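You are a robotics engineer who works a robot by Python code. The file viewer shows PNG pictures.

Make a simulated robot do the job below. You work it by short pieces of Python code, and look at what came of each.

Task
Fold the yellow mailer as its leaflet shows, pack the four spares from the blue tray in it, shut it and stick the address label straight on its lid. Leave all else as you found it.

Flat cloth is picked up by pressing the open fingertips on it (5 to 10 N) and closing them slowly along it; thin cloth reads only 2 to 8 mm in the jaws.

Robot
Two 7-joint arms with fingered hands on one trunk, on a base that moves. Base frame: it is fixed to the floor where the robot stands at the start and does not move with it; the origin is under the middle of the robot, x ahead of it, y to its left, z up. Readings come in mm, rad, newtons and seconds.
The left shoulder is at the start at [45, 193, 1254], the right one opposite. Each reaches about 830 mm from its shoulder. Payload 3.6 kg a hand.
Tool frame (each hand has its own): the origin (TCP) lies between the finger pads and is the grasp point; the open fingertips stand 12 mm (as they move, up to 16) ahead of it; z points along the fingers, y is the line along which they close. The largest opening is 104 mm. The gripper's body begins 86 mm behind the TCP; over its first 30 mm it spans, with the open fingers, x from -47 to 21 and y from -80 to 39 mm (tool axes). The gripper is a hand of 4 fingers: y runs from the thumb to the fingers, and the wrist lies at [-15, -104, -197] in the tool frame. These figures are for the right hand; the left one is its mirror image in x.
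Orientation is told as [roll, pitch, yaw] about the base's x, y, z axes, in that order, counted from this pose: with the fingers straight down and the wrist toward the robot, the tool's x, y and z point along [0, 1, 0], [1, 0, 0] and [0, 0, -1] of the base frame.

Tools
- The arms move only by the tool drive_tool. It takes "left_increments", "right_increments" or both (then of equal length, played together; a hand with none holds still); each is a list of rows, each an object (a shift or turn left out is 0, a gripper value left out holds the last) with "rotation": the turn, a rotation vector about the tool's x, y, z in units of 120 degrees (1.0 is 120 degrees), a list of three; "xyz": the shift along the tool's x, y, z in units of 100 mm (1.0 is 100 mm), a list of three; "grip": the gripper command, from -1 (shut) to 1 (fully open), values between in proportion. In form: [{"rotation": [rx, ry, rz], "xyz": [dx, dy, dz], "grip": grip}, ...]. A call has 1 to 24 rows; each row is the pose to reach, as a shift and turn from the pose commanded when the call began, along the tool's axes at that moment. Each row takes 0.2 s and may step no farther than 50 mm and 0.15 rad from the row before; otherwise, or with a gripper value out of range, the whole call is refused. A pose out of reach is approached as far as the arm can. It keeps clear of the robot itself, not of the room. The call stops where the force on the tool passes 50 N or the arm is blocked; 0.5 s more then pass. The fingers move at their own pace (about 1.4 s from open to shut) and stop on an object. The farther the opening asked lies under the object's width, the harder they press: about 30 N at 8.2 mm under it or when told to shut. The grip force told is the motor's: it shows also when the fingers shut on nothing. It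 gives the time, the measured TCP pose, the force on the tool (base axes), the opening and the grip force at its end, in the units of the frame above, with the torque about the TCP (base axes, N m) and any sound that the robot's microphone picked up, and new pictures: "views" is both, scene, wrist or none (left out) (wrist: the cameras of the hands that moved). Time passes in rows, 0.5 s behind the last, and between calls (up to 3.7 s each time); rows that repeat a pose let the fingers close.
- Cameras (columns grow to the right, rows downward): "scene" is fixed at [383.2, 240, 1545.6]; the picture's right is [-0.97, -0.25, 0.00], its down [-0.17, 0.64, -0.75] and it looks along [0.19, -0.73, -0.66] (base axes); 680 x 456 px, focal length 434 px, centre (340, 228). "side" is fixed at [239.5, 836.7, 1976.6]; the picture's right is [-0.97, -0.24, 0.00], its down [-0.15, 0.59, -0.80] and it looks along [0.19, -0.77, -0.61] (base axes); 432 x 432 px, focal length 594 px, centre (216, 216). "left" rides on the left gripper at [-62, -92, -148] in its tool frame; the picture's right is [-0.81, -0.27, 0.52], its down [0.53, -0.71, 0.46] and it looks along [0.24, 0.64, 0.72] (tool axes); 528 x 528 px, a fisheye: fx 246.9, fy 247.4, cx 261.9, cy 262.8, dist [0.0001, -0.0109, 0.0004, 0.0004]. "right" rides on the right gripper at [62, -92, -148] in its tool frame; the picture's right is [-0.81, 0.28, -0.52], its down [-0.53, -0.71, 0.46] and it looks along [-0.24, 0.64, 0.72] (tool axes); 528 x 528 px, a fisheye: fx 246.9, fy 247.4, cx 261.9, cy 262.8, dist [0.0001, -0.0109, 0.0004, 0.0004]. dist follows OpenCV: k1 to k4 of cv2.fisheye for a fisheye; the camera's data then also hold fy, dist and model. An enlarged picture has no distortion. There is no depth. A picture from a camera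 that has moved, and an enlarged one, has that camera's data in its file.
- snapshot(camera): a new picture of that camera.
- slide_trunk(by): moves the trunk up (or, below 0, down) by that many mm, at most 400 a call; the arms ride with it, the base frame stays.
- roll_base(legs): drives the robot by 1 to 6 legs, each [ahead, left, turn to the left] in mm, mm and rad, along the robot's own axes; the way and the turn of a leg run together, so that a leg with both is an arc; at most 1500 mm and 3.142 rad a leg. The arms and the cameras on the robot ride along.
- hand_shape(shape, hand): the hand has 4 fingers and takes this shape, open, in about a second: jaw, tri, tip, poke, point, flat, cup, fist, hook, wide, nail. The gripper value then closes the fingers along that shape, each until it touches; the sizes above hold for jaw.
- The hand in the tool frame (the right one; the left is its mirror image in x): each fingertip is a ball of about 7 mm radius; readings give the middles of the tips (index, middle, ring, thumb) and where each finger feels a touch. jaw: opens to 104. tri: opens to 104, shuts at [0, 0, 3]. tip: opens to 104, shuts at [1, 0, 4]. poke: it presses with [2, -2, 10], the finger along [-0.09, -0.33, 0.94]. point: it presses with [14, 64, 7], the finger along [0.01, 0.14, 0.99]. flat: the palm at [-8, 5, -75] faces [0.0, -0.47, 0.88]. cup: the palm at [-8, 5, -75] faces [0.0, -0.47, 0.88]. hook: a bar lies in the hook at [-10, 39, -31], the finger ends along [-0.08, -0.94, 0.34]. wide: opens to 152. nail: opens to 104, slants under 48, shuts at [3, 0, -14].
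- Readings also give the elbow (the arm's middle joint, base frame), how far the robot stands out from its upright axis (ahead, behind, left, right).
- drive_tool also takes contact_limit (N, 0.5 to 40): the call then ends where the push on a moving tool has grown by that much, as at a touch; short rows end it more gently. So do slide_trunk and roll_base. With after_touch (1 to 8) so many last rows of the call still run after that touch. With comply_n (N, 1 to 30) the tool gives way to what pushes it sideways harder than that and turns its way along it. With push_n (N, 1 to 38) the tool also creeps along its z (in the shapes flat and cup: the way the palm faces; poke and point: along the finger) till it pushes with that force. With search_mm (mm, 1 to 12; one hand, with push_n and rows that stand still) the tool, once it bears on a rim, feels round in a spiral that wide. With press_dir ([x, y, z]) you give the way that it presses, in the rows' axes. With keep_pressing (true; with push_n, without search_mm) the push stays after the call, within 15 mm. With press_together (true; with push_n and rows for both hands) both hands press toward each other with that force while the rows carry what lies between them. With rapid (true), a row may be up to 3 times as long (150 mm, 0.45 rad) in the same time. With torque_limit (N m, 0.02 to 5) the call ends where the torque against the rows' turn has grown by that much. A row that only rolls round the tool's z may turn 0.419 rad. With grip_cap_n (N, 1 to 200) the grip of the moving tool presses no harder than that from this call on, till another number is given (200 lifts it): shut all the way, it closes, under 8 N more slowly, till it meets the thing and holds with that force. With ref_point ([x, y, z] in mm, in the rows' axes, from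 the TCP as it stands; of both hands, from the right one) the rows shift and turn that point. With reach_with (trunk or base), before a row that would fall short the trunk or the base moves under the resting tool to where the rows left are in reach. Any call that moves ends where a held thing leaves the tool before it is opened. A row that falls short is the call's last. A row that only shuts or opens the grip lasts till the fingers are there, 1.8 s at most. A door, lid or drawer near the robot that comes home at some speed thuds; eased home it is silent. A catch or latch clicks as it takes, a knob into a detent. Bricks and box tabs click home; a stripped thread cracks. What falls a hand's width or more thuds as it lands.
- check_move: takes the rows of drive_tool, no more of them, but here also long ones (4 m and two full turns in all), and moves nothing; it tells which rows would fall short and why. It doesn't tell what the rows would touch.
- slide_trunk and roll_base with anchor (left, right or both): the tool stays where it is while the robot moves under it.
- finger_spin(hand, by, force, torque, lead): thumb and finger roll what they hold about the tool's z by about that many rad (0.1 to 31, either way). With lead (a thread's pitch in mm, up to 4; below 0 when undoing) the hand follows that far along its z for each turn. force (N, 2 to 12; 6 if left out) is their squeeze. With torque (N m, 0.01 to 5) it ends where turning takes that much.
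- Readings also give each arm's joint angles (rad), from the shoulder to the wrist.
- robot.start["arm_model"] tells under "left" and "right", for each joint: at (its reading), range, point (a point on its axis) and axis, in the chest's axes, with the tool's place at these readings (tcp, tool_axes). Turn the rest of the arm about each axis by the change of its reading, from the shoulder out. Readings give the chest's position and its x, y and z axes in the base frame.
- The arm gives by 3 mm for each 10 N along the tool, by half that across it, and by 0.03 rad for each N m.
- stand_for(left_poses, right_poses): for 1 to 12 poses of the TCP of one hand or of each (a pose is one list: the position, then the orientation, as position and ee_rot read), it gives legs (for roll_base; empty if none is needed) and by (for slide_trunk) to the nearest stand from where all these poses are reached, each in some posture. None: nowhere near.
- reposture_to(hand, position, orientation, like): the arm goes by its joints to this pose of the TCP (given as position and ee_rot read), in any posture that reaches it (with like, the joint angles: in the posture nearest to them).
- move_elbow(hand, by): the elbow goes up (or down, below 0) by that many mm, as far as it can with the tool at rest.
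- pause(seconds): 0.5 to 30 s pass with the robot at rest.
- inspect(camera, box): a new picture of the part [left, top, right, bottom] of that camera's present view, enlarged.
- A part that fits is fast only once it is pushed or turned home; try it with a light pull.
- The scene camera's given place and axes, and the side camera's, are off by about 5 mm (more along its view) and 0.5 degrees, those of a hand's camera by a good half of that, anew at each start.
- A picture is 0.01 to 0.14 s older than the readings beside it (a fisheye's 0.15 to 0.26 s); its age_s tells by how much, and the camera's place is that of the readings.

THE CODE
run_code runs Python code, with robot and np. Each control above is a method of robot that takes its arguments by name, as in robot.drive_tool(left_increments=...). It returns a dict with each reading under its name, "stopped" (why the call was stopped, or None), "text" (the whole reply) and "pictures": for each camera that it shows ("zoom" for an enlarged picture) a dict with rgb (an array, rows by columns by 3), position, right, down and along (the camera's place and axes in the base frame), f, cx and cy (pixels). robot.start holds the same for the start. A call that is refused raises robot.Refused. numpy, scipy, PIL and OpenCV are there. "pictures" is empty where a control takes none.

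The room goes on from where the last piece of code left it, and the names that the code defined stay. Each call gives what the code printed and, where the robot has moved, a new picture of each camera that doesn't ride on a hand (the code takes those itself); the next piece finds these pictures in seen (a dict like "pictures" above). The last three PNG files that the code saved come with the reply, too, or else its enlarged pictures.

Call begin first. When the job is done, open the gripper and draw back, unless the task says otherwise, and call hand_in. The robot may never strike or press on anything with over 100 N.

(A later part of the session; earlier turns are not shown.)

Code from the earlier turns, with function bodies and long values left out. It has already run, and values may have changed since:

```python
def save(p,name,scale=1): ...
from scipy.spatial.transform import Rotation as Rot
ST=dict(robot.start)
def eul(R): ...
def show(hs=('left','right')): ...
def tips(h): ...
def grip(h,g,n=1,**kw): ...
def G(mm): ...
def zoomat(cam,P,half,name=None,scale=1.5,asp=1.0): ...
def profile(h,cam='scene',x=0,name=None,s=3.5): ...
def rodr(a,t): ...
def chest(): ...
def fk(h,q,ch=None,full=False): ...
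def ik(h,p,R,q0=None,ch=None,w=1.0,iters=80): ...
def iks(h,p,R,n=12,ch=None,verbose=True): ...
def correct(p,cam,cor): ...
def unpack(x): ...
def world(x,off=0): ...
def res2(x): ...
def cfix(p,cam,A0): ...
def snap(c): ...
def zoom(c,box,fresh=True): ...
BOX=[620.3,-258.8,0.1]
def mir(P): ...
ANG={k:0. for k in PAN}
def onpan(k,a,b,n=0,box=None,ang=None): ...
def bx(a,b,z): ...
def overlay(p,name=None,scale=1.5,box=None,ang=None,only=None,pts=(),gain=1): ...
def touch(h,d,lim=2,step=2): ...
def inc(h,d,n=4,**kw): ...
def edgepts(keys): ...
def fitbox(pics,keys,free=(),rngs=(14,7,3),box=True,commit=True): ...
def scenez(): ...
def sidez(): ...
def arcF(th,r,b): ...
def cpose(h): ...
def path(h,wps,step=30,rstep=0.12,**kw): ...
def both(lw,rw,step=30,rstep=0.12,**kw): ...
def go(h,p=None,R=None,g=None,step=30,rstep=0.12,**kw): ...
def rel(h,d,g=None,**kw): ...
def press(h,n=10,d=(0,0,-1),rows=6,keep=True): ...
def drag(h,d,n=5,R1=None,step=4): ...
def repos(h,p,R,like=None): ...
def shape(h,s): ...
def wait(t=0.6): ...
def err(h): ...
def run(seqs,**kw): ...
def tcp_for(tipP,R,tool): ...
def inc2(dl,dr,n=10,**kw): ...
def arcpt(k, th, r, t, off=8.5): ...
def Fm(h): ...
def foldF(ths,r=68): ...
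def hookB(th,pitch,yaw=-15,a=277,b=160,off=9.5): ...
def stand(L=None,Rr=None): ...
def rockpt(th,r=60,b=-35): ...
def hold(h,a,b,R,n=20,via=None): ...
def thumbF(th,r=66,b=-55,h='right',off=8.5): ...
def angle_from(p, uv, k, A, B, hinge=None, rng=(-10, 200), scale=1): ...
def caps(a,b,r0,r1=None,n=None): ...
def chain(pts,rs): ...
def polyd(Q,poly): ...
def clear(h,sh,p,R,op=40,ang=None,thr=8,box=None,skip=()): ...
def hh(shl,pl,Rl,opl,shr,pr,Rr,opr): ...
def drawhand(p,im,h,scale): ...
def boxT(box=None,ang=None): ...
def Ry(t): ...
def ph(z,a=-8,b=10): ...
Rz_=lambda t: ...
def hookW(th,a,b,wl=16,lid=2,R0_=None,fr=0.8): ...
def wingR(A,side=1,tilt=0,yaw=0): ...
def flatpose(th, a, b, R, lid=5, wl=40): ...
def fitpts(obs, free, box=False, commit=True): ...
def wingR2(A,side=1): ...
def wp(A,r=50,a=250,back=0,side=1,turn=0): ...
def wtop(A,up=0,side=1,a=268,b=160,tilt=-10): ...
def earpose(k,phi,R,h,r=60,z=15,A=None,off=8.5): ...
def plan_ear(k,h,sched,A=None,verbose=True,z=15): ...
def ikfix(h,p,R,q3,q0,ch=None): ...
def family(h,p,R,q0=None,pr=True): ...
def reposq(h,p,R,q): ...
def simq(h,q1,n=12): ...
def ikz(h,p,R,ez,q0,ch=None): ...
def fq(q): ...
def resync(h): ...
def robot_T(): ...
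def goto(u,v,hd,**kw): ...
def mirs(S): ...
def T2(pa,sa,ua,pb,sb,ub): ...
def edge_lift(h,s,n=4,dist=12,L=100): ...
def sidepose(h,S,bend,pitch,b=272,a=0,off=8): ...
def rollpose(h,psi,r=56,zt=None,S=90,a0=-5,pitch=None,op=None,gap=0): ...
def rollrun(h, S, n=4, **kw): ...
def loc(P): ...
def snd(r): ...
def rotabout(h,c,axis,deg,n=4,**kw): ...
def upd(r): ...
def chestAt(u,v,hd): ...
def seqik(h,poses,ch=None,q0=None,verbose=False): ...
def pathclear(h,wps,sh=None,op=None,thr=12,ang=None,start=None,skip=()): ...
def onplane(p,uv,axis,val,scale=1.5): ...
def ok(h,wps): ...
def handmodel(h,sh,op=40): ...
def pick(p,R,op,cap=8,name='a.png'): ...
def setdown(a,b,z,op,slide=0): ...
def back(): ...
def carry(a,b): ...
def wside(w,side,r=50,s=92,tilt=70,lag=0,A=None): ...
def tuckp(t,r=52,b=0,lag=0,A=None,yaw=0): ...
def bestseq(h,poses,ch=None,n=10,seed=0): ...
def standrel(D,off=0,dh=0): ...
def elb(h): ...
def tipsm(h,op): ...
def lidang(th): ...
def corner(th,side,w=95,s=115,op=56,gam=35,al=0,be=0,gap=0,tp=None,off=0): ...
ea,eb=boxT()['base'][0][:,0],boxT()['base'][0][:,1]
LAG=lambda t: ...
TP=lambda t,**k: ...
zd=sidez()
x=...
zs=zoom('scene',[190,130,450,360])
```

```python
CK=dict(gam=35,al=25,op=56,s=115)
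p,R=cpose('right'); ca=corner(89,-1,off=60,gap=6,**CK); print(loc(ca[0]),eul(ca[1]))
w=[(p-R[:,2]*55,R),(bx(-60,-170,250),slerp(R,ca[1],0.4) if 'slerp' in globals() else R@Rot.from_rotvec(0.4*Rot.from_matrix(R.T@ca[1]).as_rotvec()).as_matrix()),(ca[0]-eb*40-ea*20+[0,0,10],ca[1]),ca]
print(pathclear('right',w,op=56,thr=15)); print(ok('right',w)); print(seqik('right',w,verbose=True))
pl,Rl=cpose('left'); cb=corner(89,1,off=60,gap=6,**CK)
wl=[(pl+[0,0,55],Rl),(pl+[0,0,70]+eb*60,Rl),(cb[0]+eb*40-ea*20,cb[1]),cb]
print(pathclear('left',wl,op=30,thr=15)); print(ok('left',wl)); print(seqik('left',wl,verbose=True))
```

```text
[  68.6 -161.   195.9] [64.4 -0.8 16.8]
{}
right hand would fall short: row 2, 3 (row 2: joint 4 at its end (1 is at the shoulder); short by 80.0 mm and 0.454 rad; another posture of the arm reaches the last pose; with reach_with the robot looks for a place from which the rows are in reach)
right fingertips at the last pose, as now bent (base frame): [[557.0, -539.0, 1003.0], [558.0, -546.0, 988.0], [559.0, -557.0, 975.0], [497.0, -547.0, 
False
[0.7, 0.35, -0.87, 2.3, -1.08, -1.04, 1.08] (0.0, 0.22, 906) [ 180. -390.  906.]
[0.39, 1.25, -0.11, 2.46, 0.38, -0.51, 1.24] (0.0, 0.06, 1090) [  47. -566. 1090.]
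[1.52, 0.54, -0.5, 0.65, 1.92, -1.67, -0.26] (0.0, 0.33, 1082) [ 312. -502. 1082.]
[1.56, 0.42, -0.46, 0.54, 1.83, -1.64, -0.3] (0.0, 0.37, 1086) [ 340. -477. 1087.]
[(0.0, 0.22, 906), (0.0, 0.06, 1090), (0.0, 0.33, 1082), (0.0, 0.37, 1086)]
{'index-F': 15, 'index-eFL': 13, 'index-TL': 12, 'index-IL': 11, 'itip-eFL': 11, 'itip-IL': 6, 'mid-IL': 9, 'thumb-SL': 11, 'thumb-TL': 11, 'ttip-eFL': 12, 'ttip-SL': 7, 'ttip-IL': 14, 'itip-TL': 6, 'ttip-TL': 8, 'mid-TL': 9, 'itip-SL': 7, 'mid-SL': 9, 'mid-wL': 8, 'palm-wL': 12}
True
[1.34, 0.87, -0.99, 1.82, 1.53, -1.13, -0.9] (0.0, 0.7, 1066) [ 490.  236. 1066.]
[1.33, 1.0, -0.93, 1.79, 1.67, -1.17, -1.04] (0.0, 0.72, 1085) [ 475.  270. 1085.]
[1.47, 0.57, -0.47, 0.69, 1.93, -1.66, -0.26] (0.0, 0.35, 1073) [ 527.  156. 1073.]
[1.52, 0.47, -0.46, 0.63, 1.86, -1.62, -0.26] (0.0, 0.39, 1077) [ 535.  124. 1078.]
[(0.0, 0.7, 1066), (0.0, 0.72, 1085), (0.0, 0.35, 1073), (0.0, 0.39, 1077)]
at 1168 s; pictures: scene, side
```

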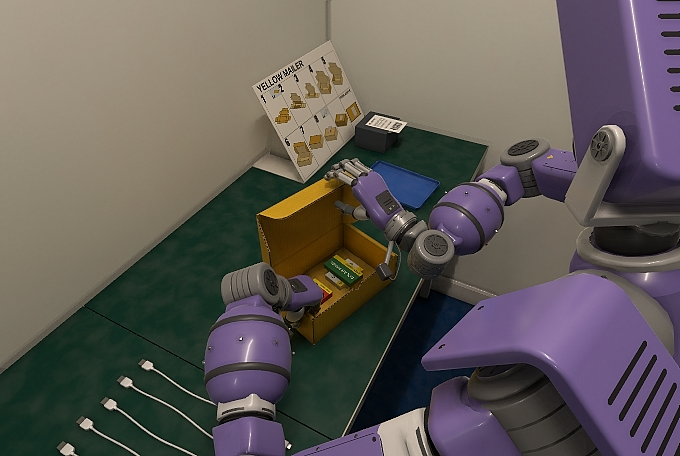

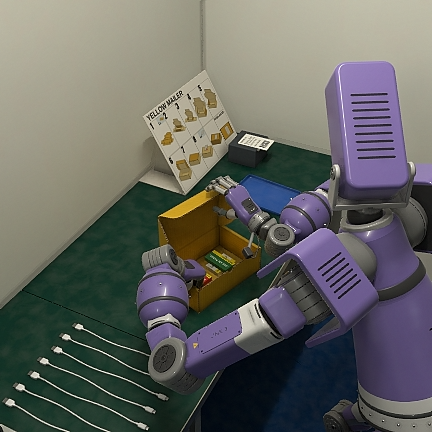

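```python
def sl(R1,R2,t): return R1@Rot.from_rotvec(t*Rot.from_matrix(R1.T@R2).as_rotvec()).as_matrix()
p,R=cpose('right')
w=[(p-R[:,2]*40,R),(bx(0,-200,260),sl(R,ca[1],0.15)),(bx(40,-230,235),sl(R,ca[1],0.55)),(ca[0]-eb*40-ea*15+[0,0,10],ca[1]),ca]
print(pathclear('right',w,op=50,thr=15)); g=ok('right',w); print(g,seqik('right',w))
if g:
    path('right',w[:3],step=20); path('right',[x_+(G(56),) for x_ in w[3:]],step=20); wait(0.6); show('right'); print(ST['right_fingertips'],elb('right'))
```

```text
{'index-tuck': 15, 'itip-tuck': 15}
True [(0.0, 0.27, 910), (0.0, 0.14, 998), (0.0, 0.72, 1068), (0.0, 0.32, 1089), (0.0, 0.37, 1086)]
right p [ 638.7 -415.5  997.1] eul [64.3 -1.1 16.5] F [ 0.1 -0.4 -0.3] open 54.4 gF 0.1 jaw q [1.93, 0.51, -2.11, 0.52, 0.17, 1.43, 2.52]
[[6.2, 34.7, 4.5], [-10.6, 35.1, 3.6], [-26.8, 35.6, 0.0], [0.8, -35.2, 3.1]] [ 346.5 -494.7 1149.6]
at 1175 s; pictures: scene, side
```

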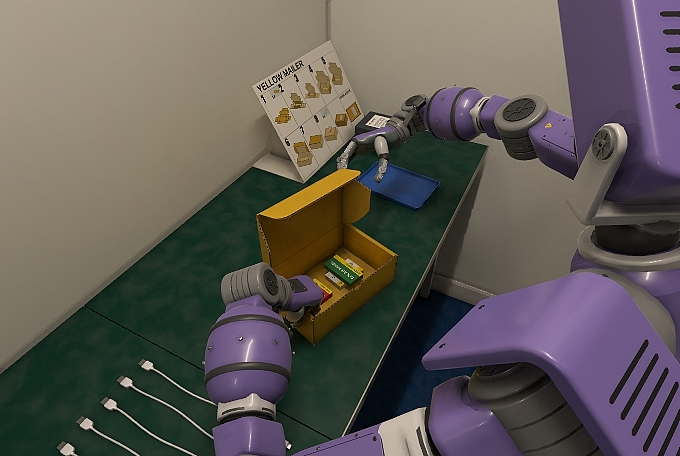

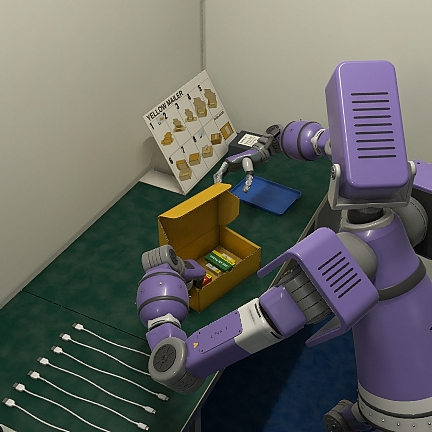

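```python
TPR=np.array(ST['right_fingertips']); TPL=TPR*[-1,1,1]
CR=lambda th,**k: corner(th,-1,tp=TPR,**{**CK,**k}); CL=lambda th,**k: corner(th,1,tp=TPL,**{**CK,**k})
seqR=[CR(t) for t in (89,80,70,60,50,40,32)]
print(ok('right',seqR)); print(seqik('right',seqR,verbose=True))
print(ST['right_joint angles'])
```

```text
True
[1.9, 0.58, -1.85, 0.83, -0.09, 1.18, 2.63] (0.0, 0.37, 1153) [ 331. -508. 1154.]
[1.9, 0.71, -1.82, 1.07, -0.11, 1.01, 2.49] (0.0, 0.52, 1156) [ 301. -533. 1157.]
[1.84, 0.82, -1.74, 1.27, -0.15, 0.88, 2.32] (0.0, 0.68, 1149) [ 270. -551. 1149.]
[1.74, 0.91, -1.64, 1.41, -0.18, 0.77, 2.15] (0.0, 0.86, 1135) [ 243. -562. 1135.]
[1.6, 0.97, -1.51, 1.52, -0.21, 0.7, 1.95] (0.0, 0.99, 1115) [ 218. -566. 1116.]
[1.43, 1.0, -1.37, 1.58, -0.21, 0.66, 1.72] (0.0, 0.93, 1093) [ 197. -566. 1093.]
[1.29, 1.0, -1.24, 1.61, -0.22, 0.65, 1.54] (0.0, 0.91, 1073) [ 183. -561. 1074.]
[(0.0, 0.37, 1153), (0.0, 0.52, 1156), (0.0, 0.68, 1149), (0.0, 0.86, 1135), (0.0, 0.99, 1115), (0.0, 0.93, 1093), (0.0, 0.91, 1073)]
[1.929, 0.513, -2.108, 0.524, 0.166, 1.433, 2.522]
at 1175 s; pictures: scene, side
```

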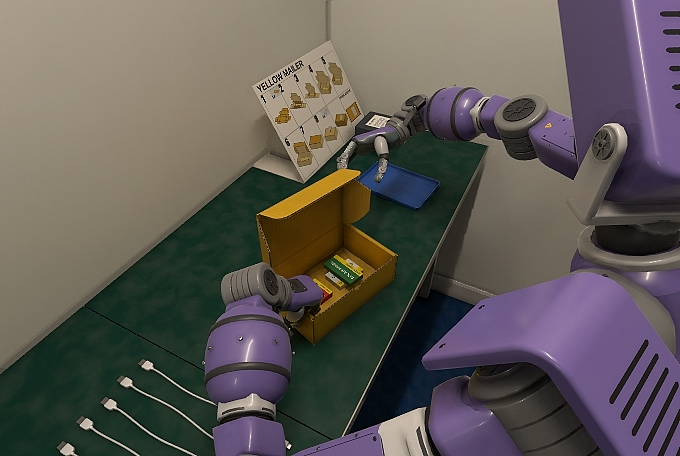

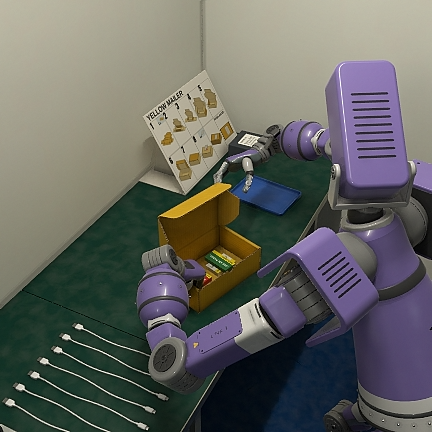

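```python
grip('left',G(24),n=2); resync('left'); show('left')
pl,Rl=cpose('left'); cb=CL(89,off=60,gap=6)
wl=[(pl+[0,0,58]-ea*6,Rl),(pl+[0,0,64]+eb*95-ea*6,Rl),(cb[0]+eb*45-ea*20,cb[1]),cb]
print(pathclear('left',wl,op=30,thr=12))
if ok('left',wl):
    path('left',wl[:1],step=10,contact_limit=4); path('left',wl[1:2],step=20); path('left',[x_+(G(56),) for x_ in wl[2:]],step=20); wait(0.6); show(); print(ST['left_fingertips'])
    seqL=[CL(t) for t in (89,80,70,60,50,40,32)]; print(ok('left',seqL))
    zs=zoom('scene',[170,130,470,380]); zd=sidez()
    x=fitbox([zs,zd],['base','SL','SR','lid','tuck','F','wR','wL'],free=('lid','tuck','wR'),rngs=(7,5,3),commit=False)
    overlay(zs,'a.png',scale=1.4,pts=list(tips('left'))+list(tips('right')))
    overlay(snap('left'),'b.png',scale=1.3); overlay(snap('right'),'c.png',scale=1.3)
```

```text
left p [ 622.8 -117.1  837.2] eul [  10.1    0.1 -109. ] F [-0.4  0.4  0.1] open 21.6 gF 0.1 jaw q [1.06, 0.72, -0.74, 1.73, 1.35, -1.22, -1.02]
{'index-IL': 11, 'itip-IL': 4, 'thumb-SL': 11, 'thumb-TL': 11, 'ttip-eFL': 12, 'ttip-SL': 7, 'index-TL': 12, 'ttip-TL': 7, 'itip-eFL': 8, 'itip-SL': 3, 'itip-TL': 3, 'mid-SL': 6, 'mid-TL': 6, 'mid-IL': 7}
left p [ 736.4 -111.4  994. ] eul [-64.7  -0.7 -53.4] F [-0.6 -0.2 -1.3] open 54.4 gF 0.0 jaw q [1.52, 0.48, -0.53, 0.61, 1.92, -1.6, -0.28]
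right p [ 638.8 -416.3  997.9] eul [64.3 -1.  16.5] F [-0.3  0.   0.9] open 54.4 gF 0.1 jaw q [1.93, 0.52, -2.11, 0.53, 0.17, 1.43, 2.52]
[[-6.5, 34.5, 4.5], [11.1, 34.5, 4.3], [27.2, 35.3, 0.6], [0.0, -34.7, 2.0]]
True
fit [ 617.1 -224.   -24.2    0.6   68.9   10.2] n [83, 91] rms 0.68
at 1186 s; pictures: scene, side, a.png, b.png, c.png
```

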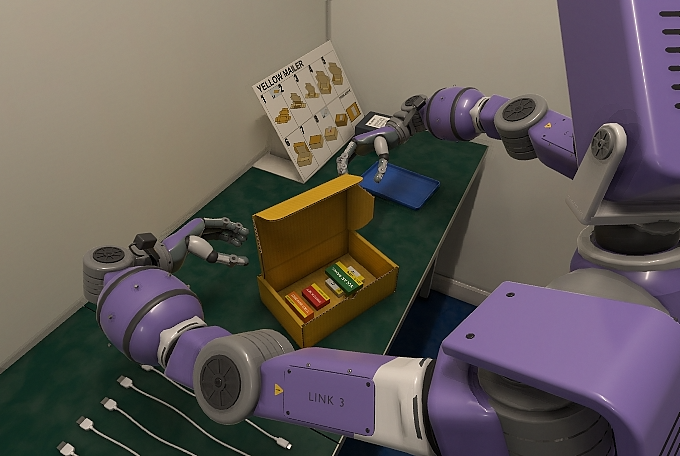

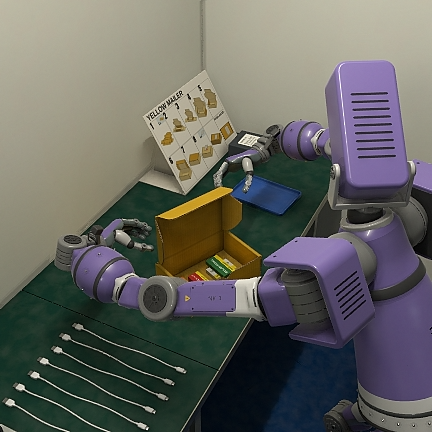

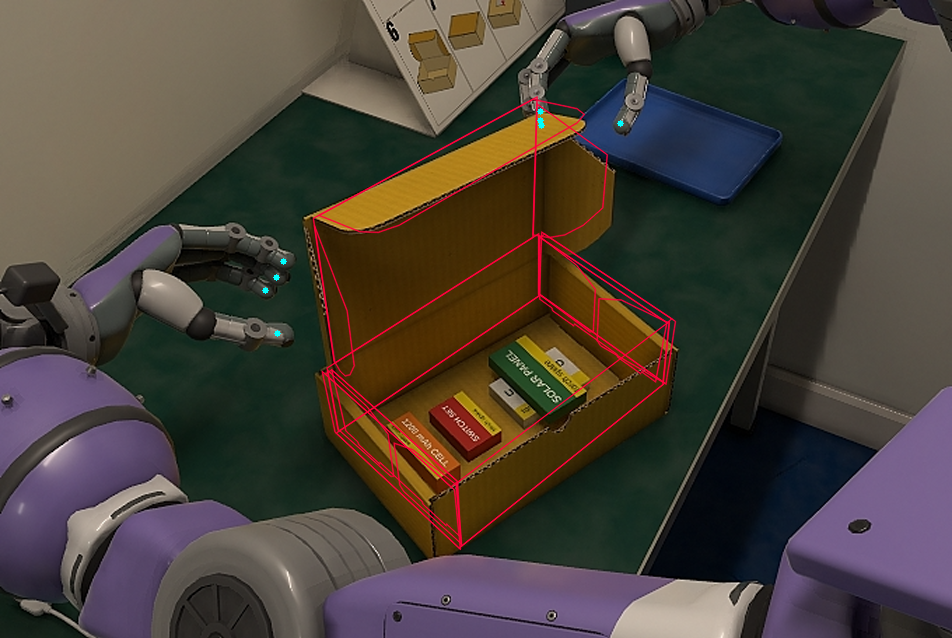

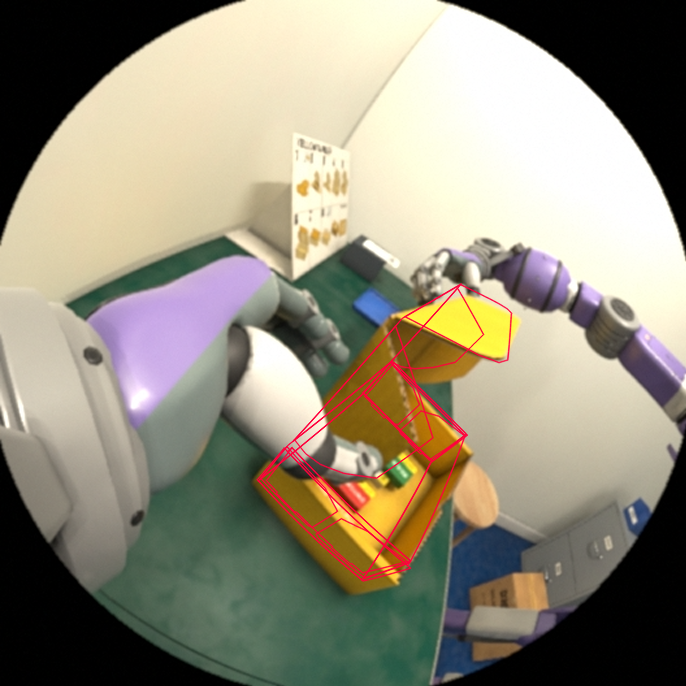

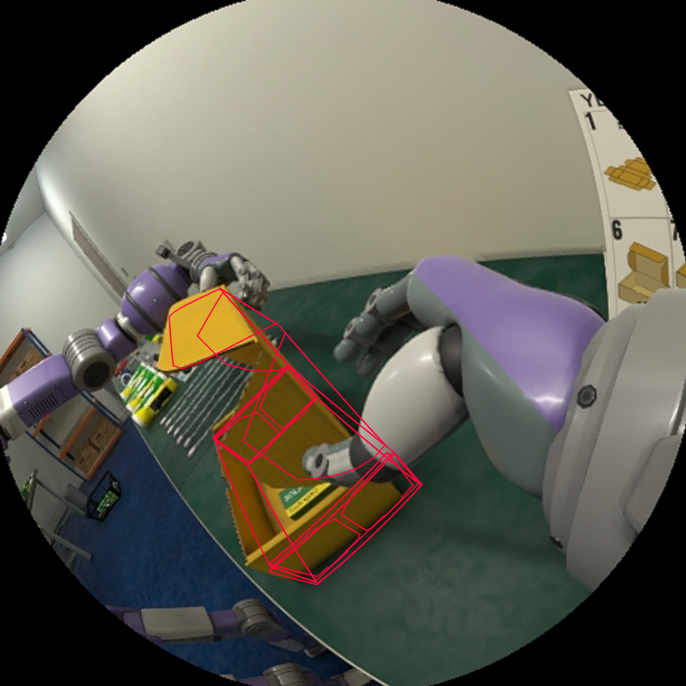

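```python
BOX[:]=x[:3]; ANG.update(lid=0.6,tuck=69)
pl_=snap('left'); pr_=snap('right')
x=fitbox([zs,zd],['base','SL','SR','lid','tuck','F'],free=('lid','tuck'),rngs=(5,3,3),commit=True)
overlay(zs,'a.png',scale=1.5); overlay(pl_,'b.png',scale=1.5,only=['lid','wL','wR','SL','tuck']); overlay(pr_,'c.png',scale=1.5,only=['lid','wL','wR','SR','tuck'])
```

```text
fit [ 616.8 -223.9  -24.2    0.5   69.1] n [76, 84] rms 0.42
at 1186 s; pictures: a.png, b.png, c.png
```

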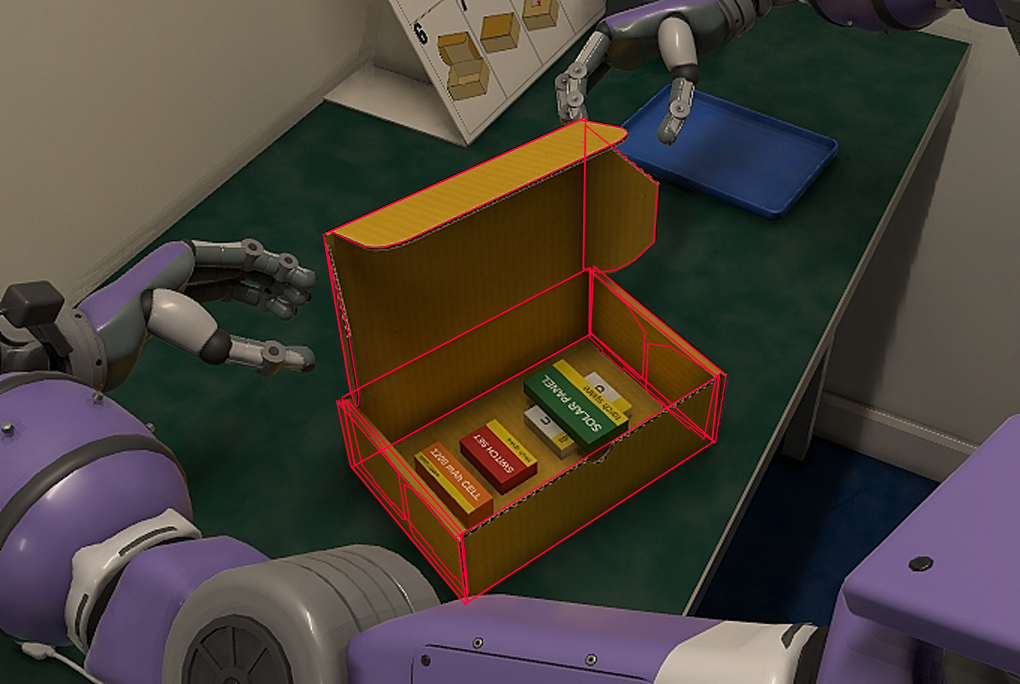

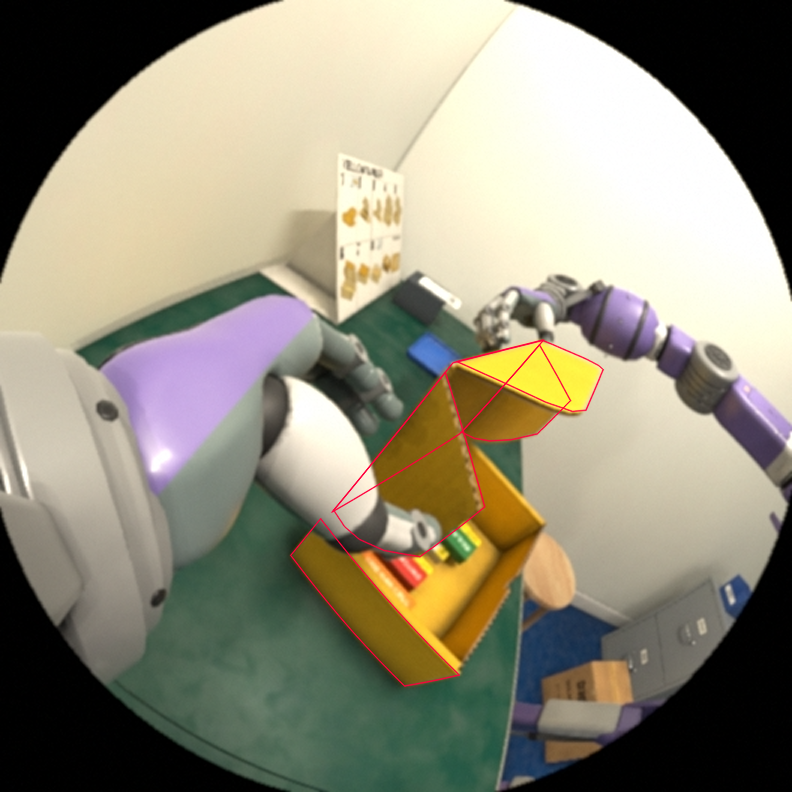

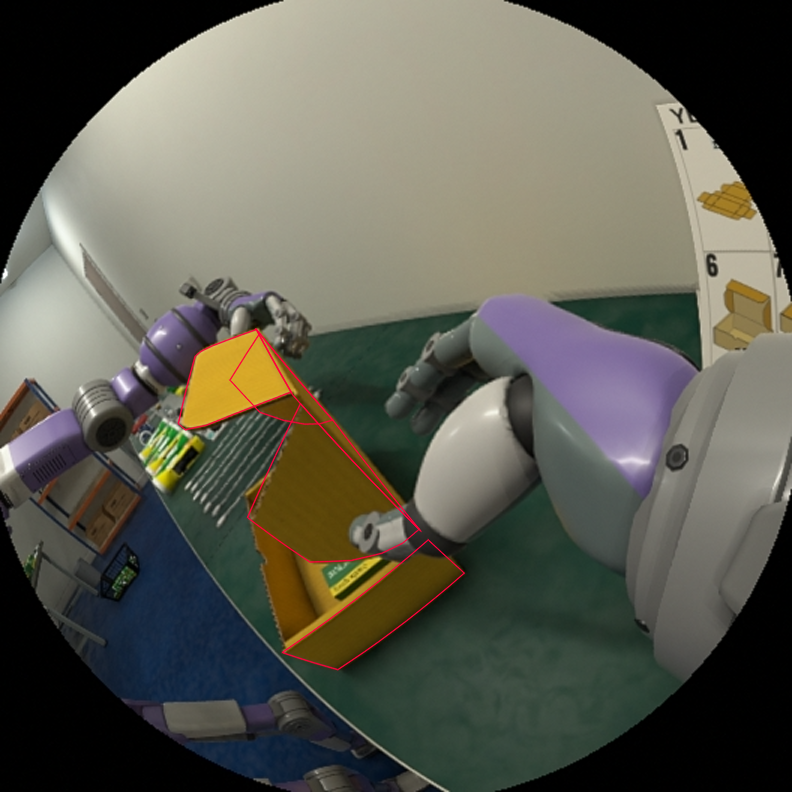

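```python
ea,eb=boxT()['base'][0][:,0],boxT()['base'][0][:,1]
th0=180-ANG['B']-ANG['lid']; print(th0)
THS=[th0,80,70,60,50,40,33]
okl=ok('left',[CL(th0,off=50,gap=5,s=118)]+[CL(t) for t in THS]); okr=ok('right',[CR(th0,off=50,gap=5,s=118)]+[CR(t) for t in THS]); print(okl,okr)
print(pathclear('left',[CL(th0,off=50,gap=5,s=118),CL(th0,off=32,gap=5,s=118)],thr=10),pathclear('right',[CR(th0,off=50,gap=5,s=118),CR(th0,off=32,gap=5,s=118)],thr=10))
if okl and okr:
    both([CL(th0,off=50,gap=5,s=118)],[CR(th0,off=50,gap=5,s=118)],step=10)
    both([CL(th0,off=30,gap=5,s=118)],[CR(th0,off=30,gap=5,s=118)],step=6); wait(0.8); show()
    both([CL(th0,off=0,gap=4,s=118)],[CR(th0,off=0,gap=4,s=118)],step=2.5); wait(0.8); show(); print(ST['left_touch'],ST['right_touch'],corner.info)
    zs=zoom('scene',[170,130,470,380]); overlay(zs,'a.png',scale=1.5,ang={'wL':95,'wR':95},pts=list(tips('left'))+list(tips('right')))
```

```text
90.59089812972282
left hand would fall short: row 1 (row 1: the arm is stretched; short by 5.0 mm and 0.035 rad; another posture of the arm reaches the last pose; with reach_with the robot looks for a place from which the rows are in reach)
left fingertips at the last pose, as now bent (base frame): [[585.0, -286.0, 955.0], [601.0, -290.0, 950.0], [617.0, -292.0, 948.0], [590.0, -236.0, 906.0]]
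False True
{'itip-lid': 5, 'itip-wL': 6, 'index-lid': 9, 'index-wL': 9, 'mid-lid': 9, 'mid-wL': 9} {'itip-lid': 5, 'itip-wR': 6, 'index-lid': 9, 'index-wR': 9, 'mid-lid': 9, 'mid-wR': 9}
at 1186 s; pictures: scene, side
```

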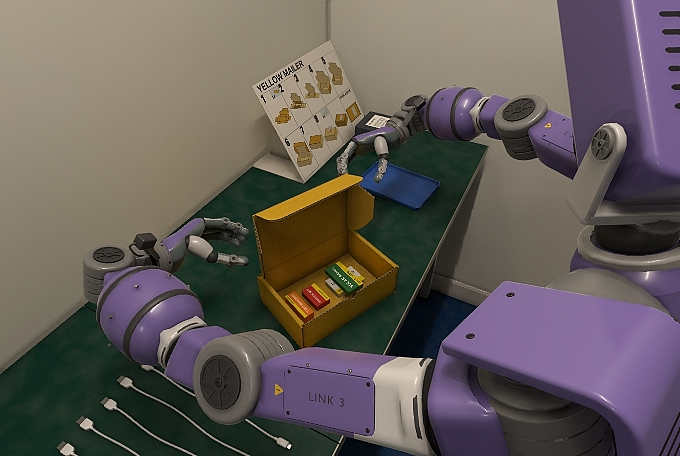

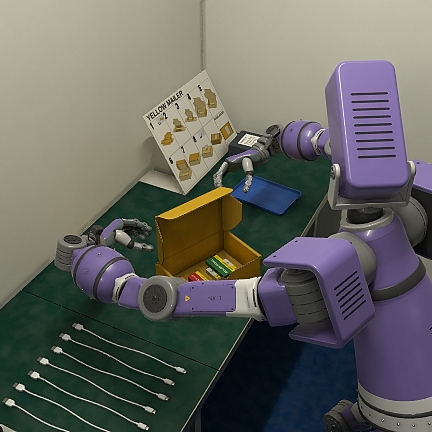

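```python
CK=dict(gam=32,al=34,op=56,s=115)
okl=ok('left',[CL(th0,off=50,gap=5,s=118)]+[CL(t) for t in THS]); okr=ok('right',[CR(th0,off=50,gap=5,s=118)]+[CR(t) for t in THS]); print(okl,okr)
print(seqik('left',[CL(th0,off=50,gap=5,s=118)]+[CL(t) for t in THS]),corner.info)
print(pathclear('left',[CL(th0,off=50,gap=5,s=118),CL(th0,off=32,gap=5,s=118)],thr=8),pathclear('right',[CR(th0,off=50,gap=5,s=118),CR(th0,off=32,gap=5,s=118)],thr=8))
print(clear('left','jaw',*CL(35),54,ang={'lid':lidang(35),'wR':95,'wL':95},thr=15))
if okl and okr:
    both([CL(th0,off=50,gap=5,s=118)],[CR(th0,off=50,gap=5,s=118)],step=10)
    both([CL(th0,off=30,gap=5,s=118)],[CR(th0,off=30,gap=5,s=118)],step=6); wait(0.8); show()
    both([CL(th0,off=0,gap=4,s=118)],[CR(th0,off=0,gap=4,s=118)],step=2.5); wait(0.8); show(); print(ST['left_touch'],ST['right_touch'],corner.info)
    zs=zoom('scene',[170,130,470,380]); overlay(zs,'a.png',scale=1.5,ang={'wL':95,'wR':95},pts=list(tips('left'))+list(tips('right')))
```

```text
True True
[(0.0, 0.4, 1098), (0.0, 0.52, 1070), (0.0, 0.63, 1038), (0.0, 0.7, 1010), (0.0, 0.76, 984), (0.0, 0.8, 960), (0.0, 0.81, 939), (0.0, 0.81, 927)] {'d': 49, 'fin': 0, 'fb': 37, 'fs': 119}
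{'itip-lid': 5, 'itip-wL': 6} {'itip-lid': 5, 'itip-wR': 6}
{'index-lid': 2, 'index-wL': 12, 'itip-lid': 0, 'mid-lid': 5, 'thumb-wL': 10, 'ttip-wL': 0}
left p [ 733.5 -132.1 1000.5] eul [-56.7   0.7 -56.2] F [0.3 0.1 1. ] open 54.4 gF 0.0 jaw q [1.56, 0.5, -0.63, 0.74, 1.88, -1.55, -0.23]
right p [ 627.8 -371.8  999.7] eul [56.2  0.6  7.6] F [0.9 0.5 0. ] open 54.4 gF 0.0 jaw q [2.22, 0.76, -2.25, 1.28, 0.11, 0.8, 2.55]
left p [ 719.1 -158.8  999.9] eul [-56.6   0.6 -56.2] F [ 0.4  1.3 -0.3] open 56.1 gF 0.0 jaw q [1.52, 0.48, -0.63, 0.86, 1.87, -1.49, -0.15]
right p [ 636.9 -345.1  998.8] eul [56.3  0.6  7.7] F [-0.3 -1.3  0.8] open 55.9 gF 0.2 jaw q [2.22, 0.72, -2.24, 1.31, 0.12, 0.73, 2.56]
[None, None, None, [-3.3, -32.0, 8.2]] [None, None, None, [3.4, -32.1, 7.9]] {'d': 45, 'fin': 0, 'fb': 36, 'fs': 122}
at 1193 s; pictures: scene, side, a.png
```

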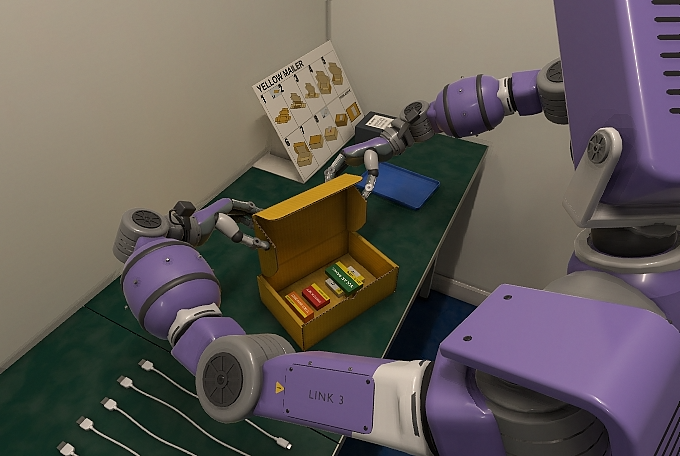

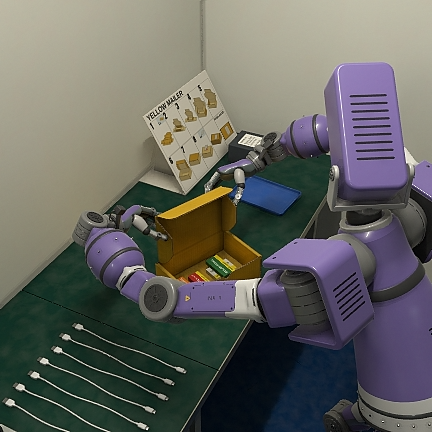

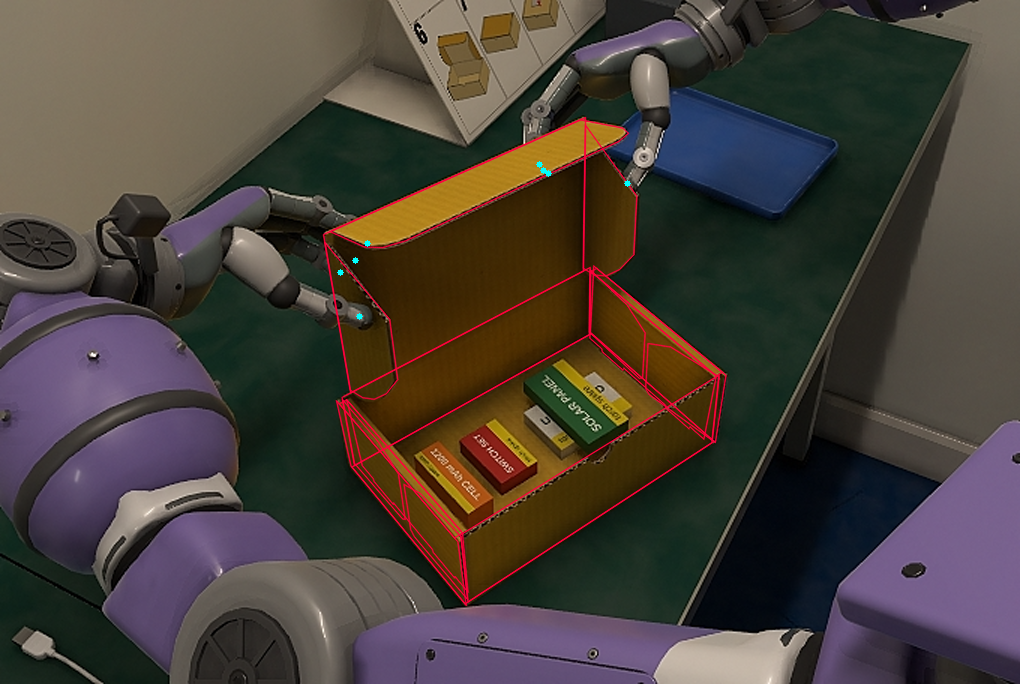

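```python
def arc(t0,t1,off=-1,**kw):
    ts=np.linspace(t0,t1,int(abs(t0-t1)/2)+1)[1:]
    S=lambda t:113+5*(t-35)/55
    return run({'left':[(*CL(t,s=S(t),off=off),None) for t in ts],'right':[(*CR(t,s=S(t),off=off),None) for t in ts]},**kw)
both([CL(th0,off=-1,gap=0,s=118)],[CR(th0,off=-1,gap=0,s=118)],step=2)
arc(th0,70,contact_limit=8); wait(0.6); show(); print(ST['left_touch'],ST['right_touch'])
ANG.update(lid=lidang(70),wL=95,wR=95)
zs=zoom('scene',[170,160,470,390]); overlay(zs,'a.png',scale=1.5); save(zs,'b.png',1.5)
```

```text
left p [ 679.7 -141.7  985. ] eul [-45.4 -16.9 -57.9] F [ 0.3  0.6 -0.2] open 55.2 gF 0.2 jaw q [1.19, 0.66, -0.49, 1.37, 1.9, -1.23, -0.31]
right p [ 599.  -325.6  984.6] eul [ 44.9 -16.7   9.1] F [ 0.5 -1.8  2. ] open 50.8 gF 0.8 jaw q [2.11, 0.95, -2.07, 1.7, 0.04, 0.38, 2.17]
[[-7.6, 29.7, 6.9], None, None, [-2.7, -31.8, 6.6]] [[8.1, 29.2, 7.3], None, None, [2.2, -30.2, 7.8]]
at 1198 s; pictures: scene, side, a.png, b.png
```

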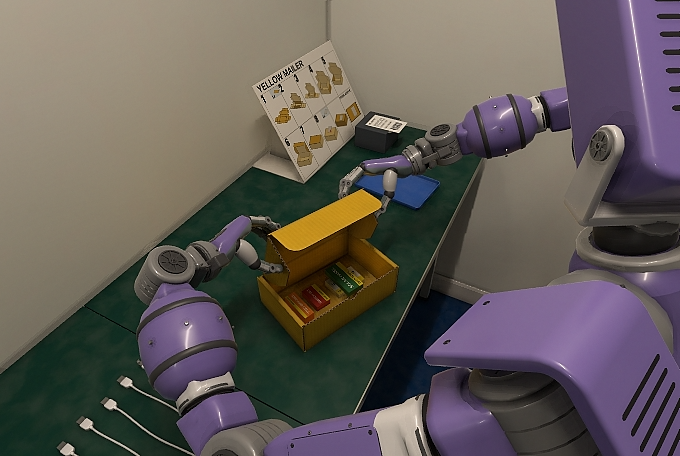

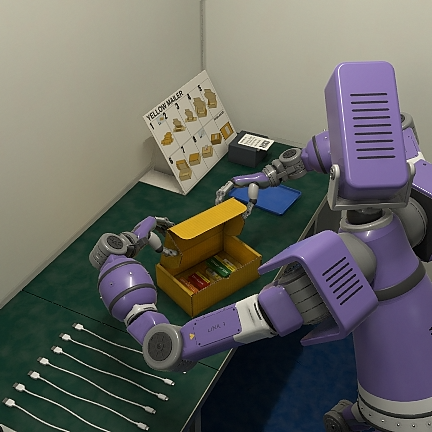

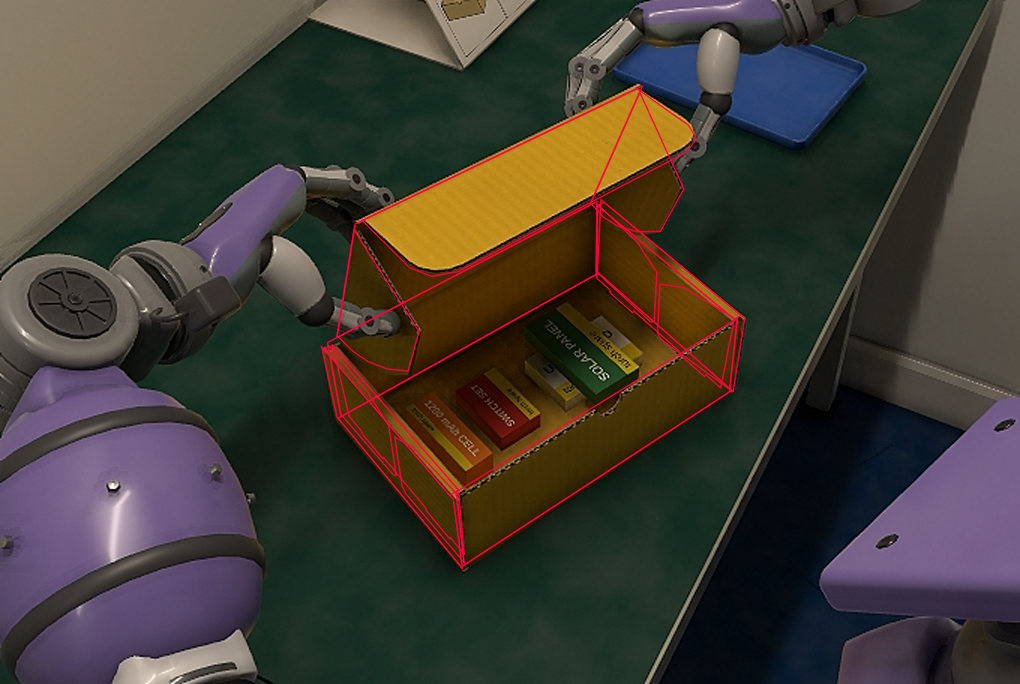

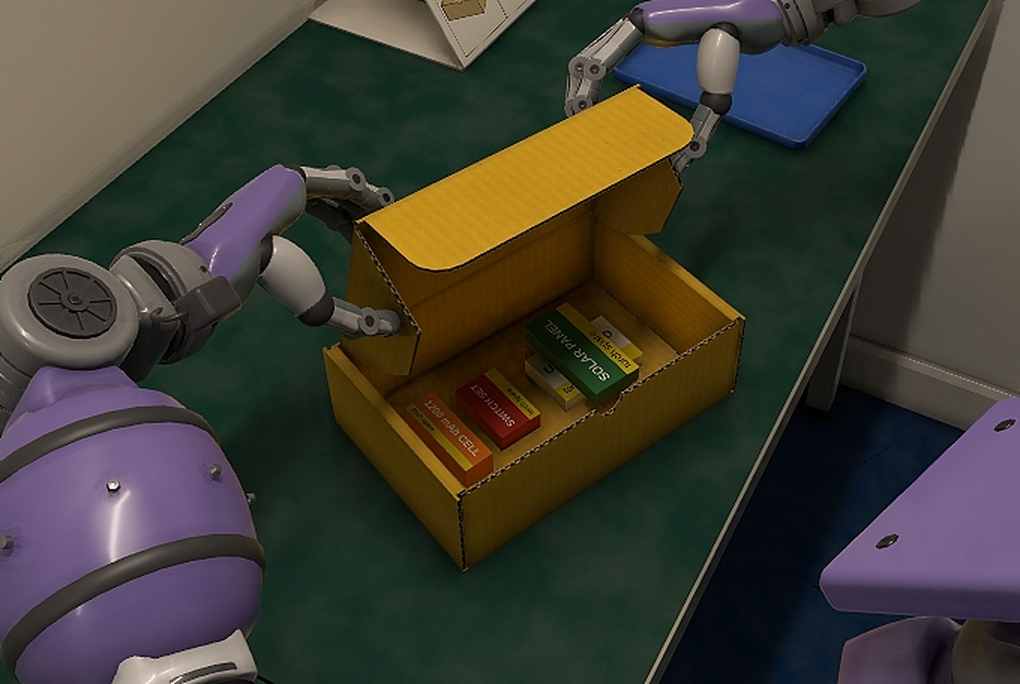

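```python
arc(70,52,contact_limit=7); wait(0.6); show(); print(ST['left_touch'],ST['right_touch'])
ANG.update(lid=lidang(52))
zs=zoom('scene',[170,160,470,390]); overlay(zs,'a.png',scale=1.5); save(zs,'b.png',1.5)
```

```text
left p [ 652.1 -131.   960.2] eul [-33.6 -31.5 -62.7] F [1.3 1.  0. ] open 55.8 gF 0.0 jaw q [0.93, 0.72, -0.36, 1.59, 1.93, -1.05, -0.61]
right p [ 573.1 -313.9  961.1] eul [ 33.3 -31.5  14. ] F [ 0.  -1.1  1.4] open 51.3 gF 1.0 jaw q [1.72, 1.1, -1.69, 1.89, 0.03, 0.2, 1.72]
[[-7.9, 30.1, 6.5], None, None, [-2.5, -32.7, 7.1]] [[7.6, 28.7, 7.2], None, None, [3.3, -30.1, 8.3]]
at 1201 s; pictures: scene, side, a.png, b.png
```

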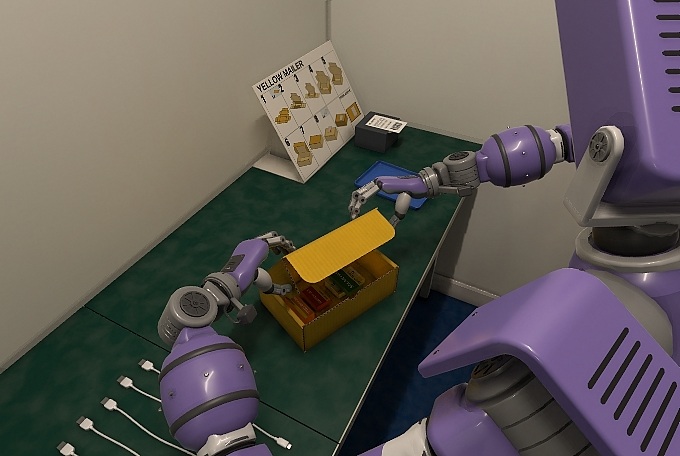

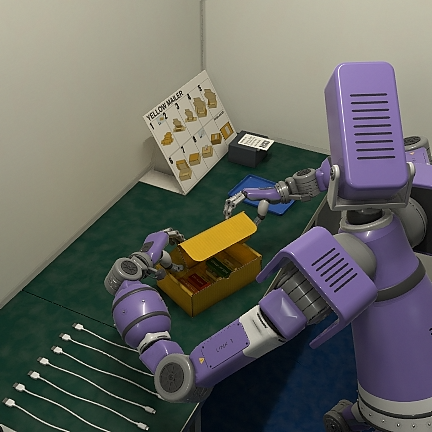

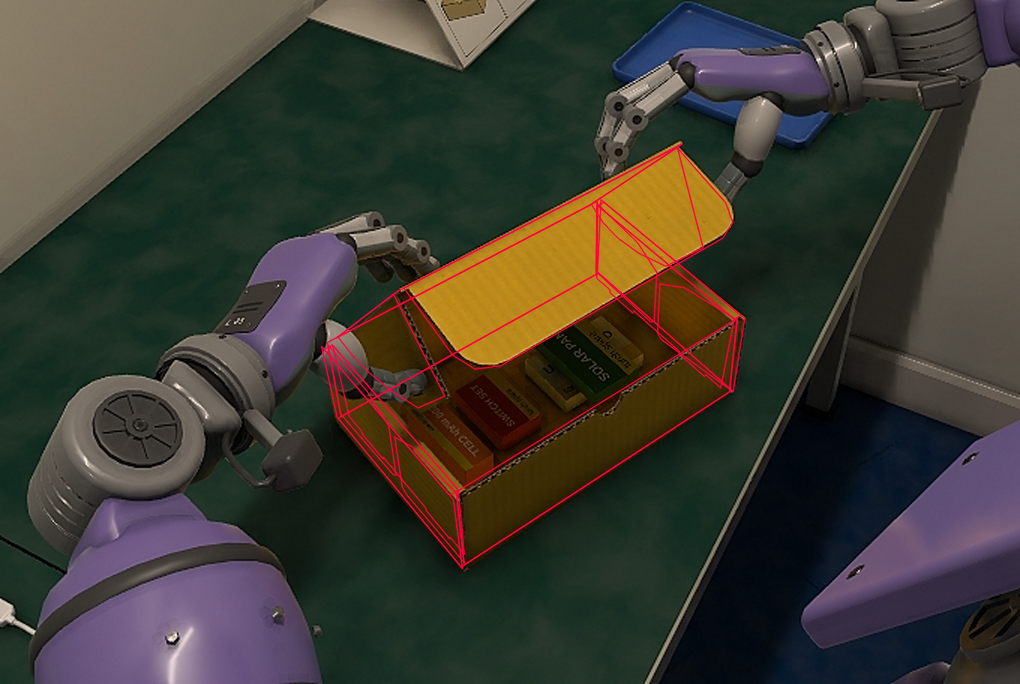

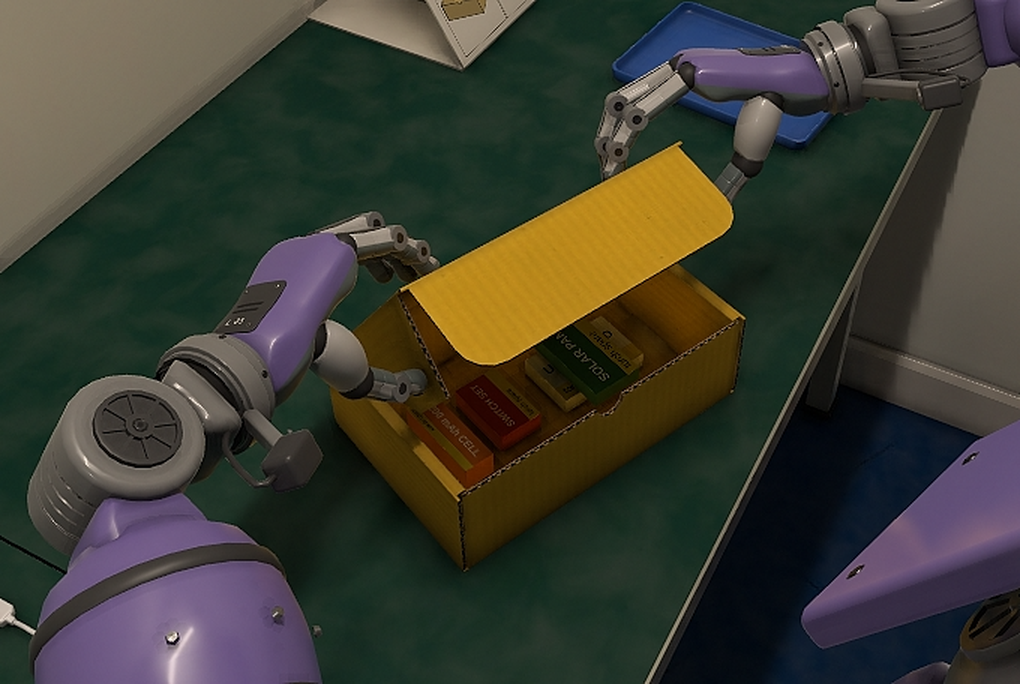

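```python
arc(52,35,contact_limit=7); wait(0.6); show(); print(ST['left_touch'],ST['right_touch'])
ANG.update(lid=lidang(35))
zs=zoom('scene',[170,160,470,390]); overlay(zs,'a.png',scale=1.5); save(snap('left'),'b.png',1.5); save(snap('right'),'c.png',1.5)
```

```text
left p [ 637.5 -123.3  930.5] eul [-19.  -43.9 -71.7] F [-0.5  0.6 -0.7] open 55.6 gF 0.0 jaw q [0.72, 0.65, -0.22, 1.66, 1.99, -1.0, -1.02]
right p [ 555.7 -305.3  931.3] eul [ 19.  -44.2  23. ] F [-1.2 -1.6  1.7] open 51.1 gF 0.3 jaw q [1.13, 1.09, -1.16, 1.94, 0.02, 0.2, 1.25]
[None, None, None, [-3.0, -32.2, 7.7]] [[7.3, 28.9, 7.1], None, None, [4.4, -30.3, 8.3]]
at 1203 s; pictures: scene, side, a.png, b.png, c.png
```

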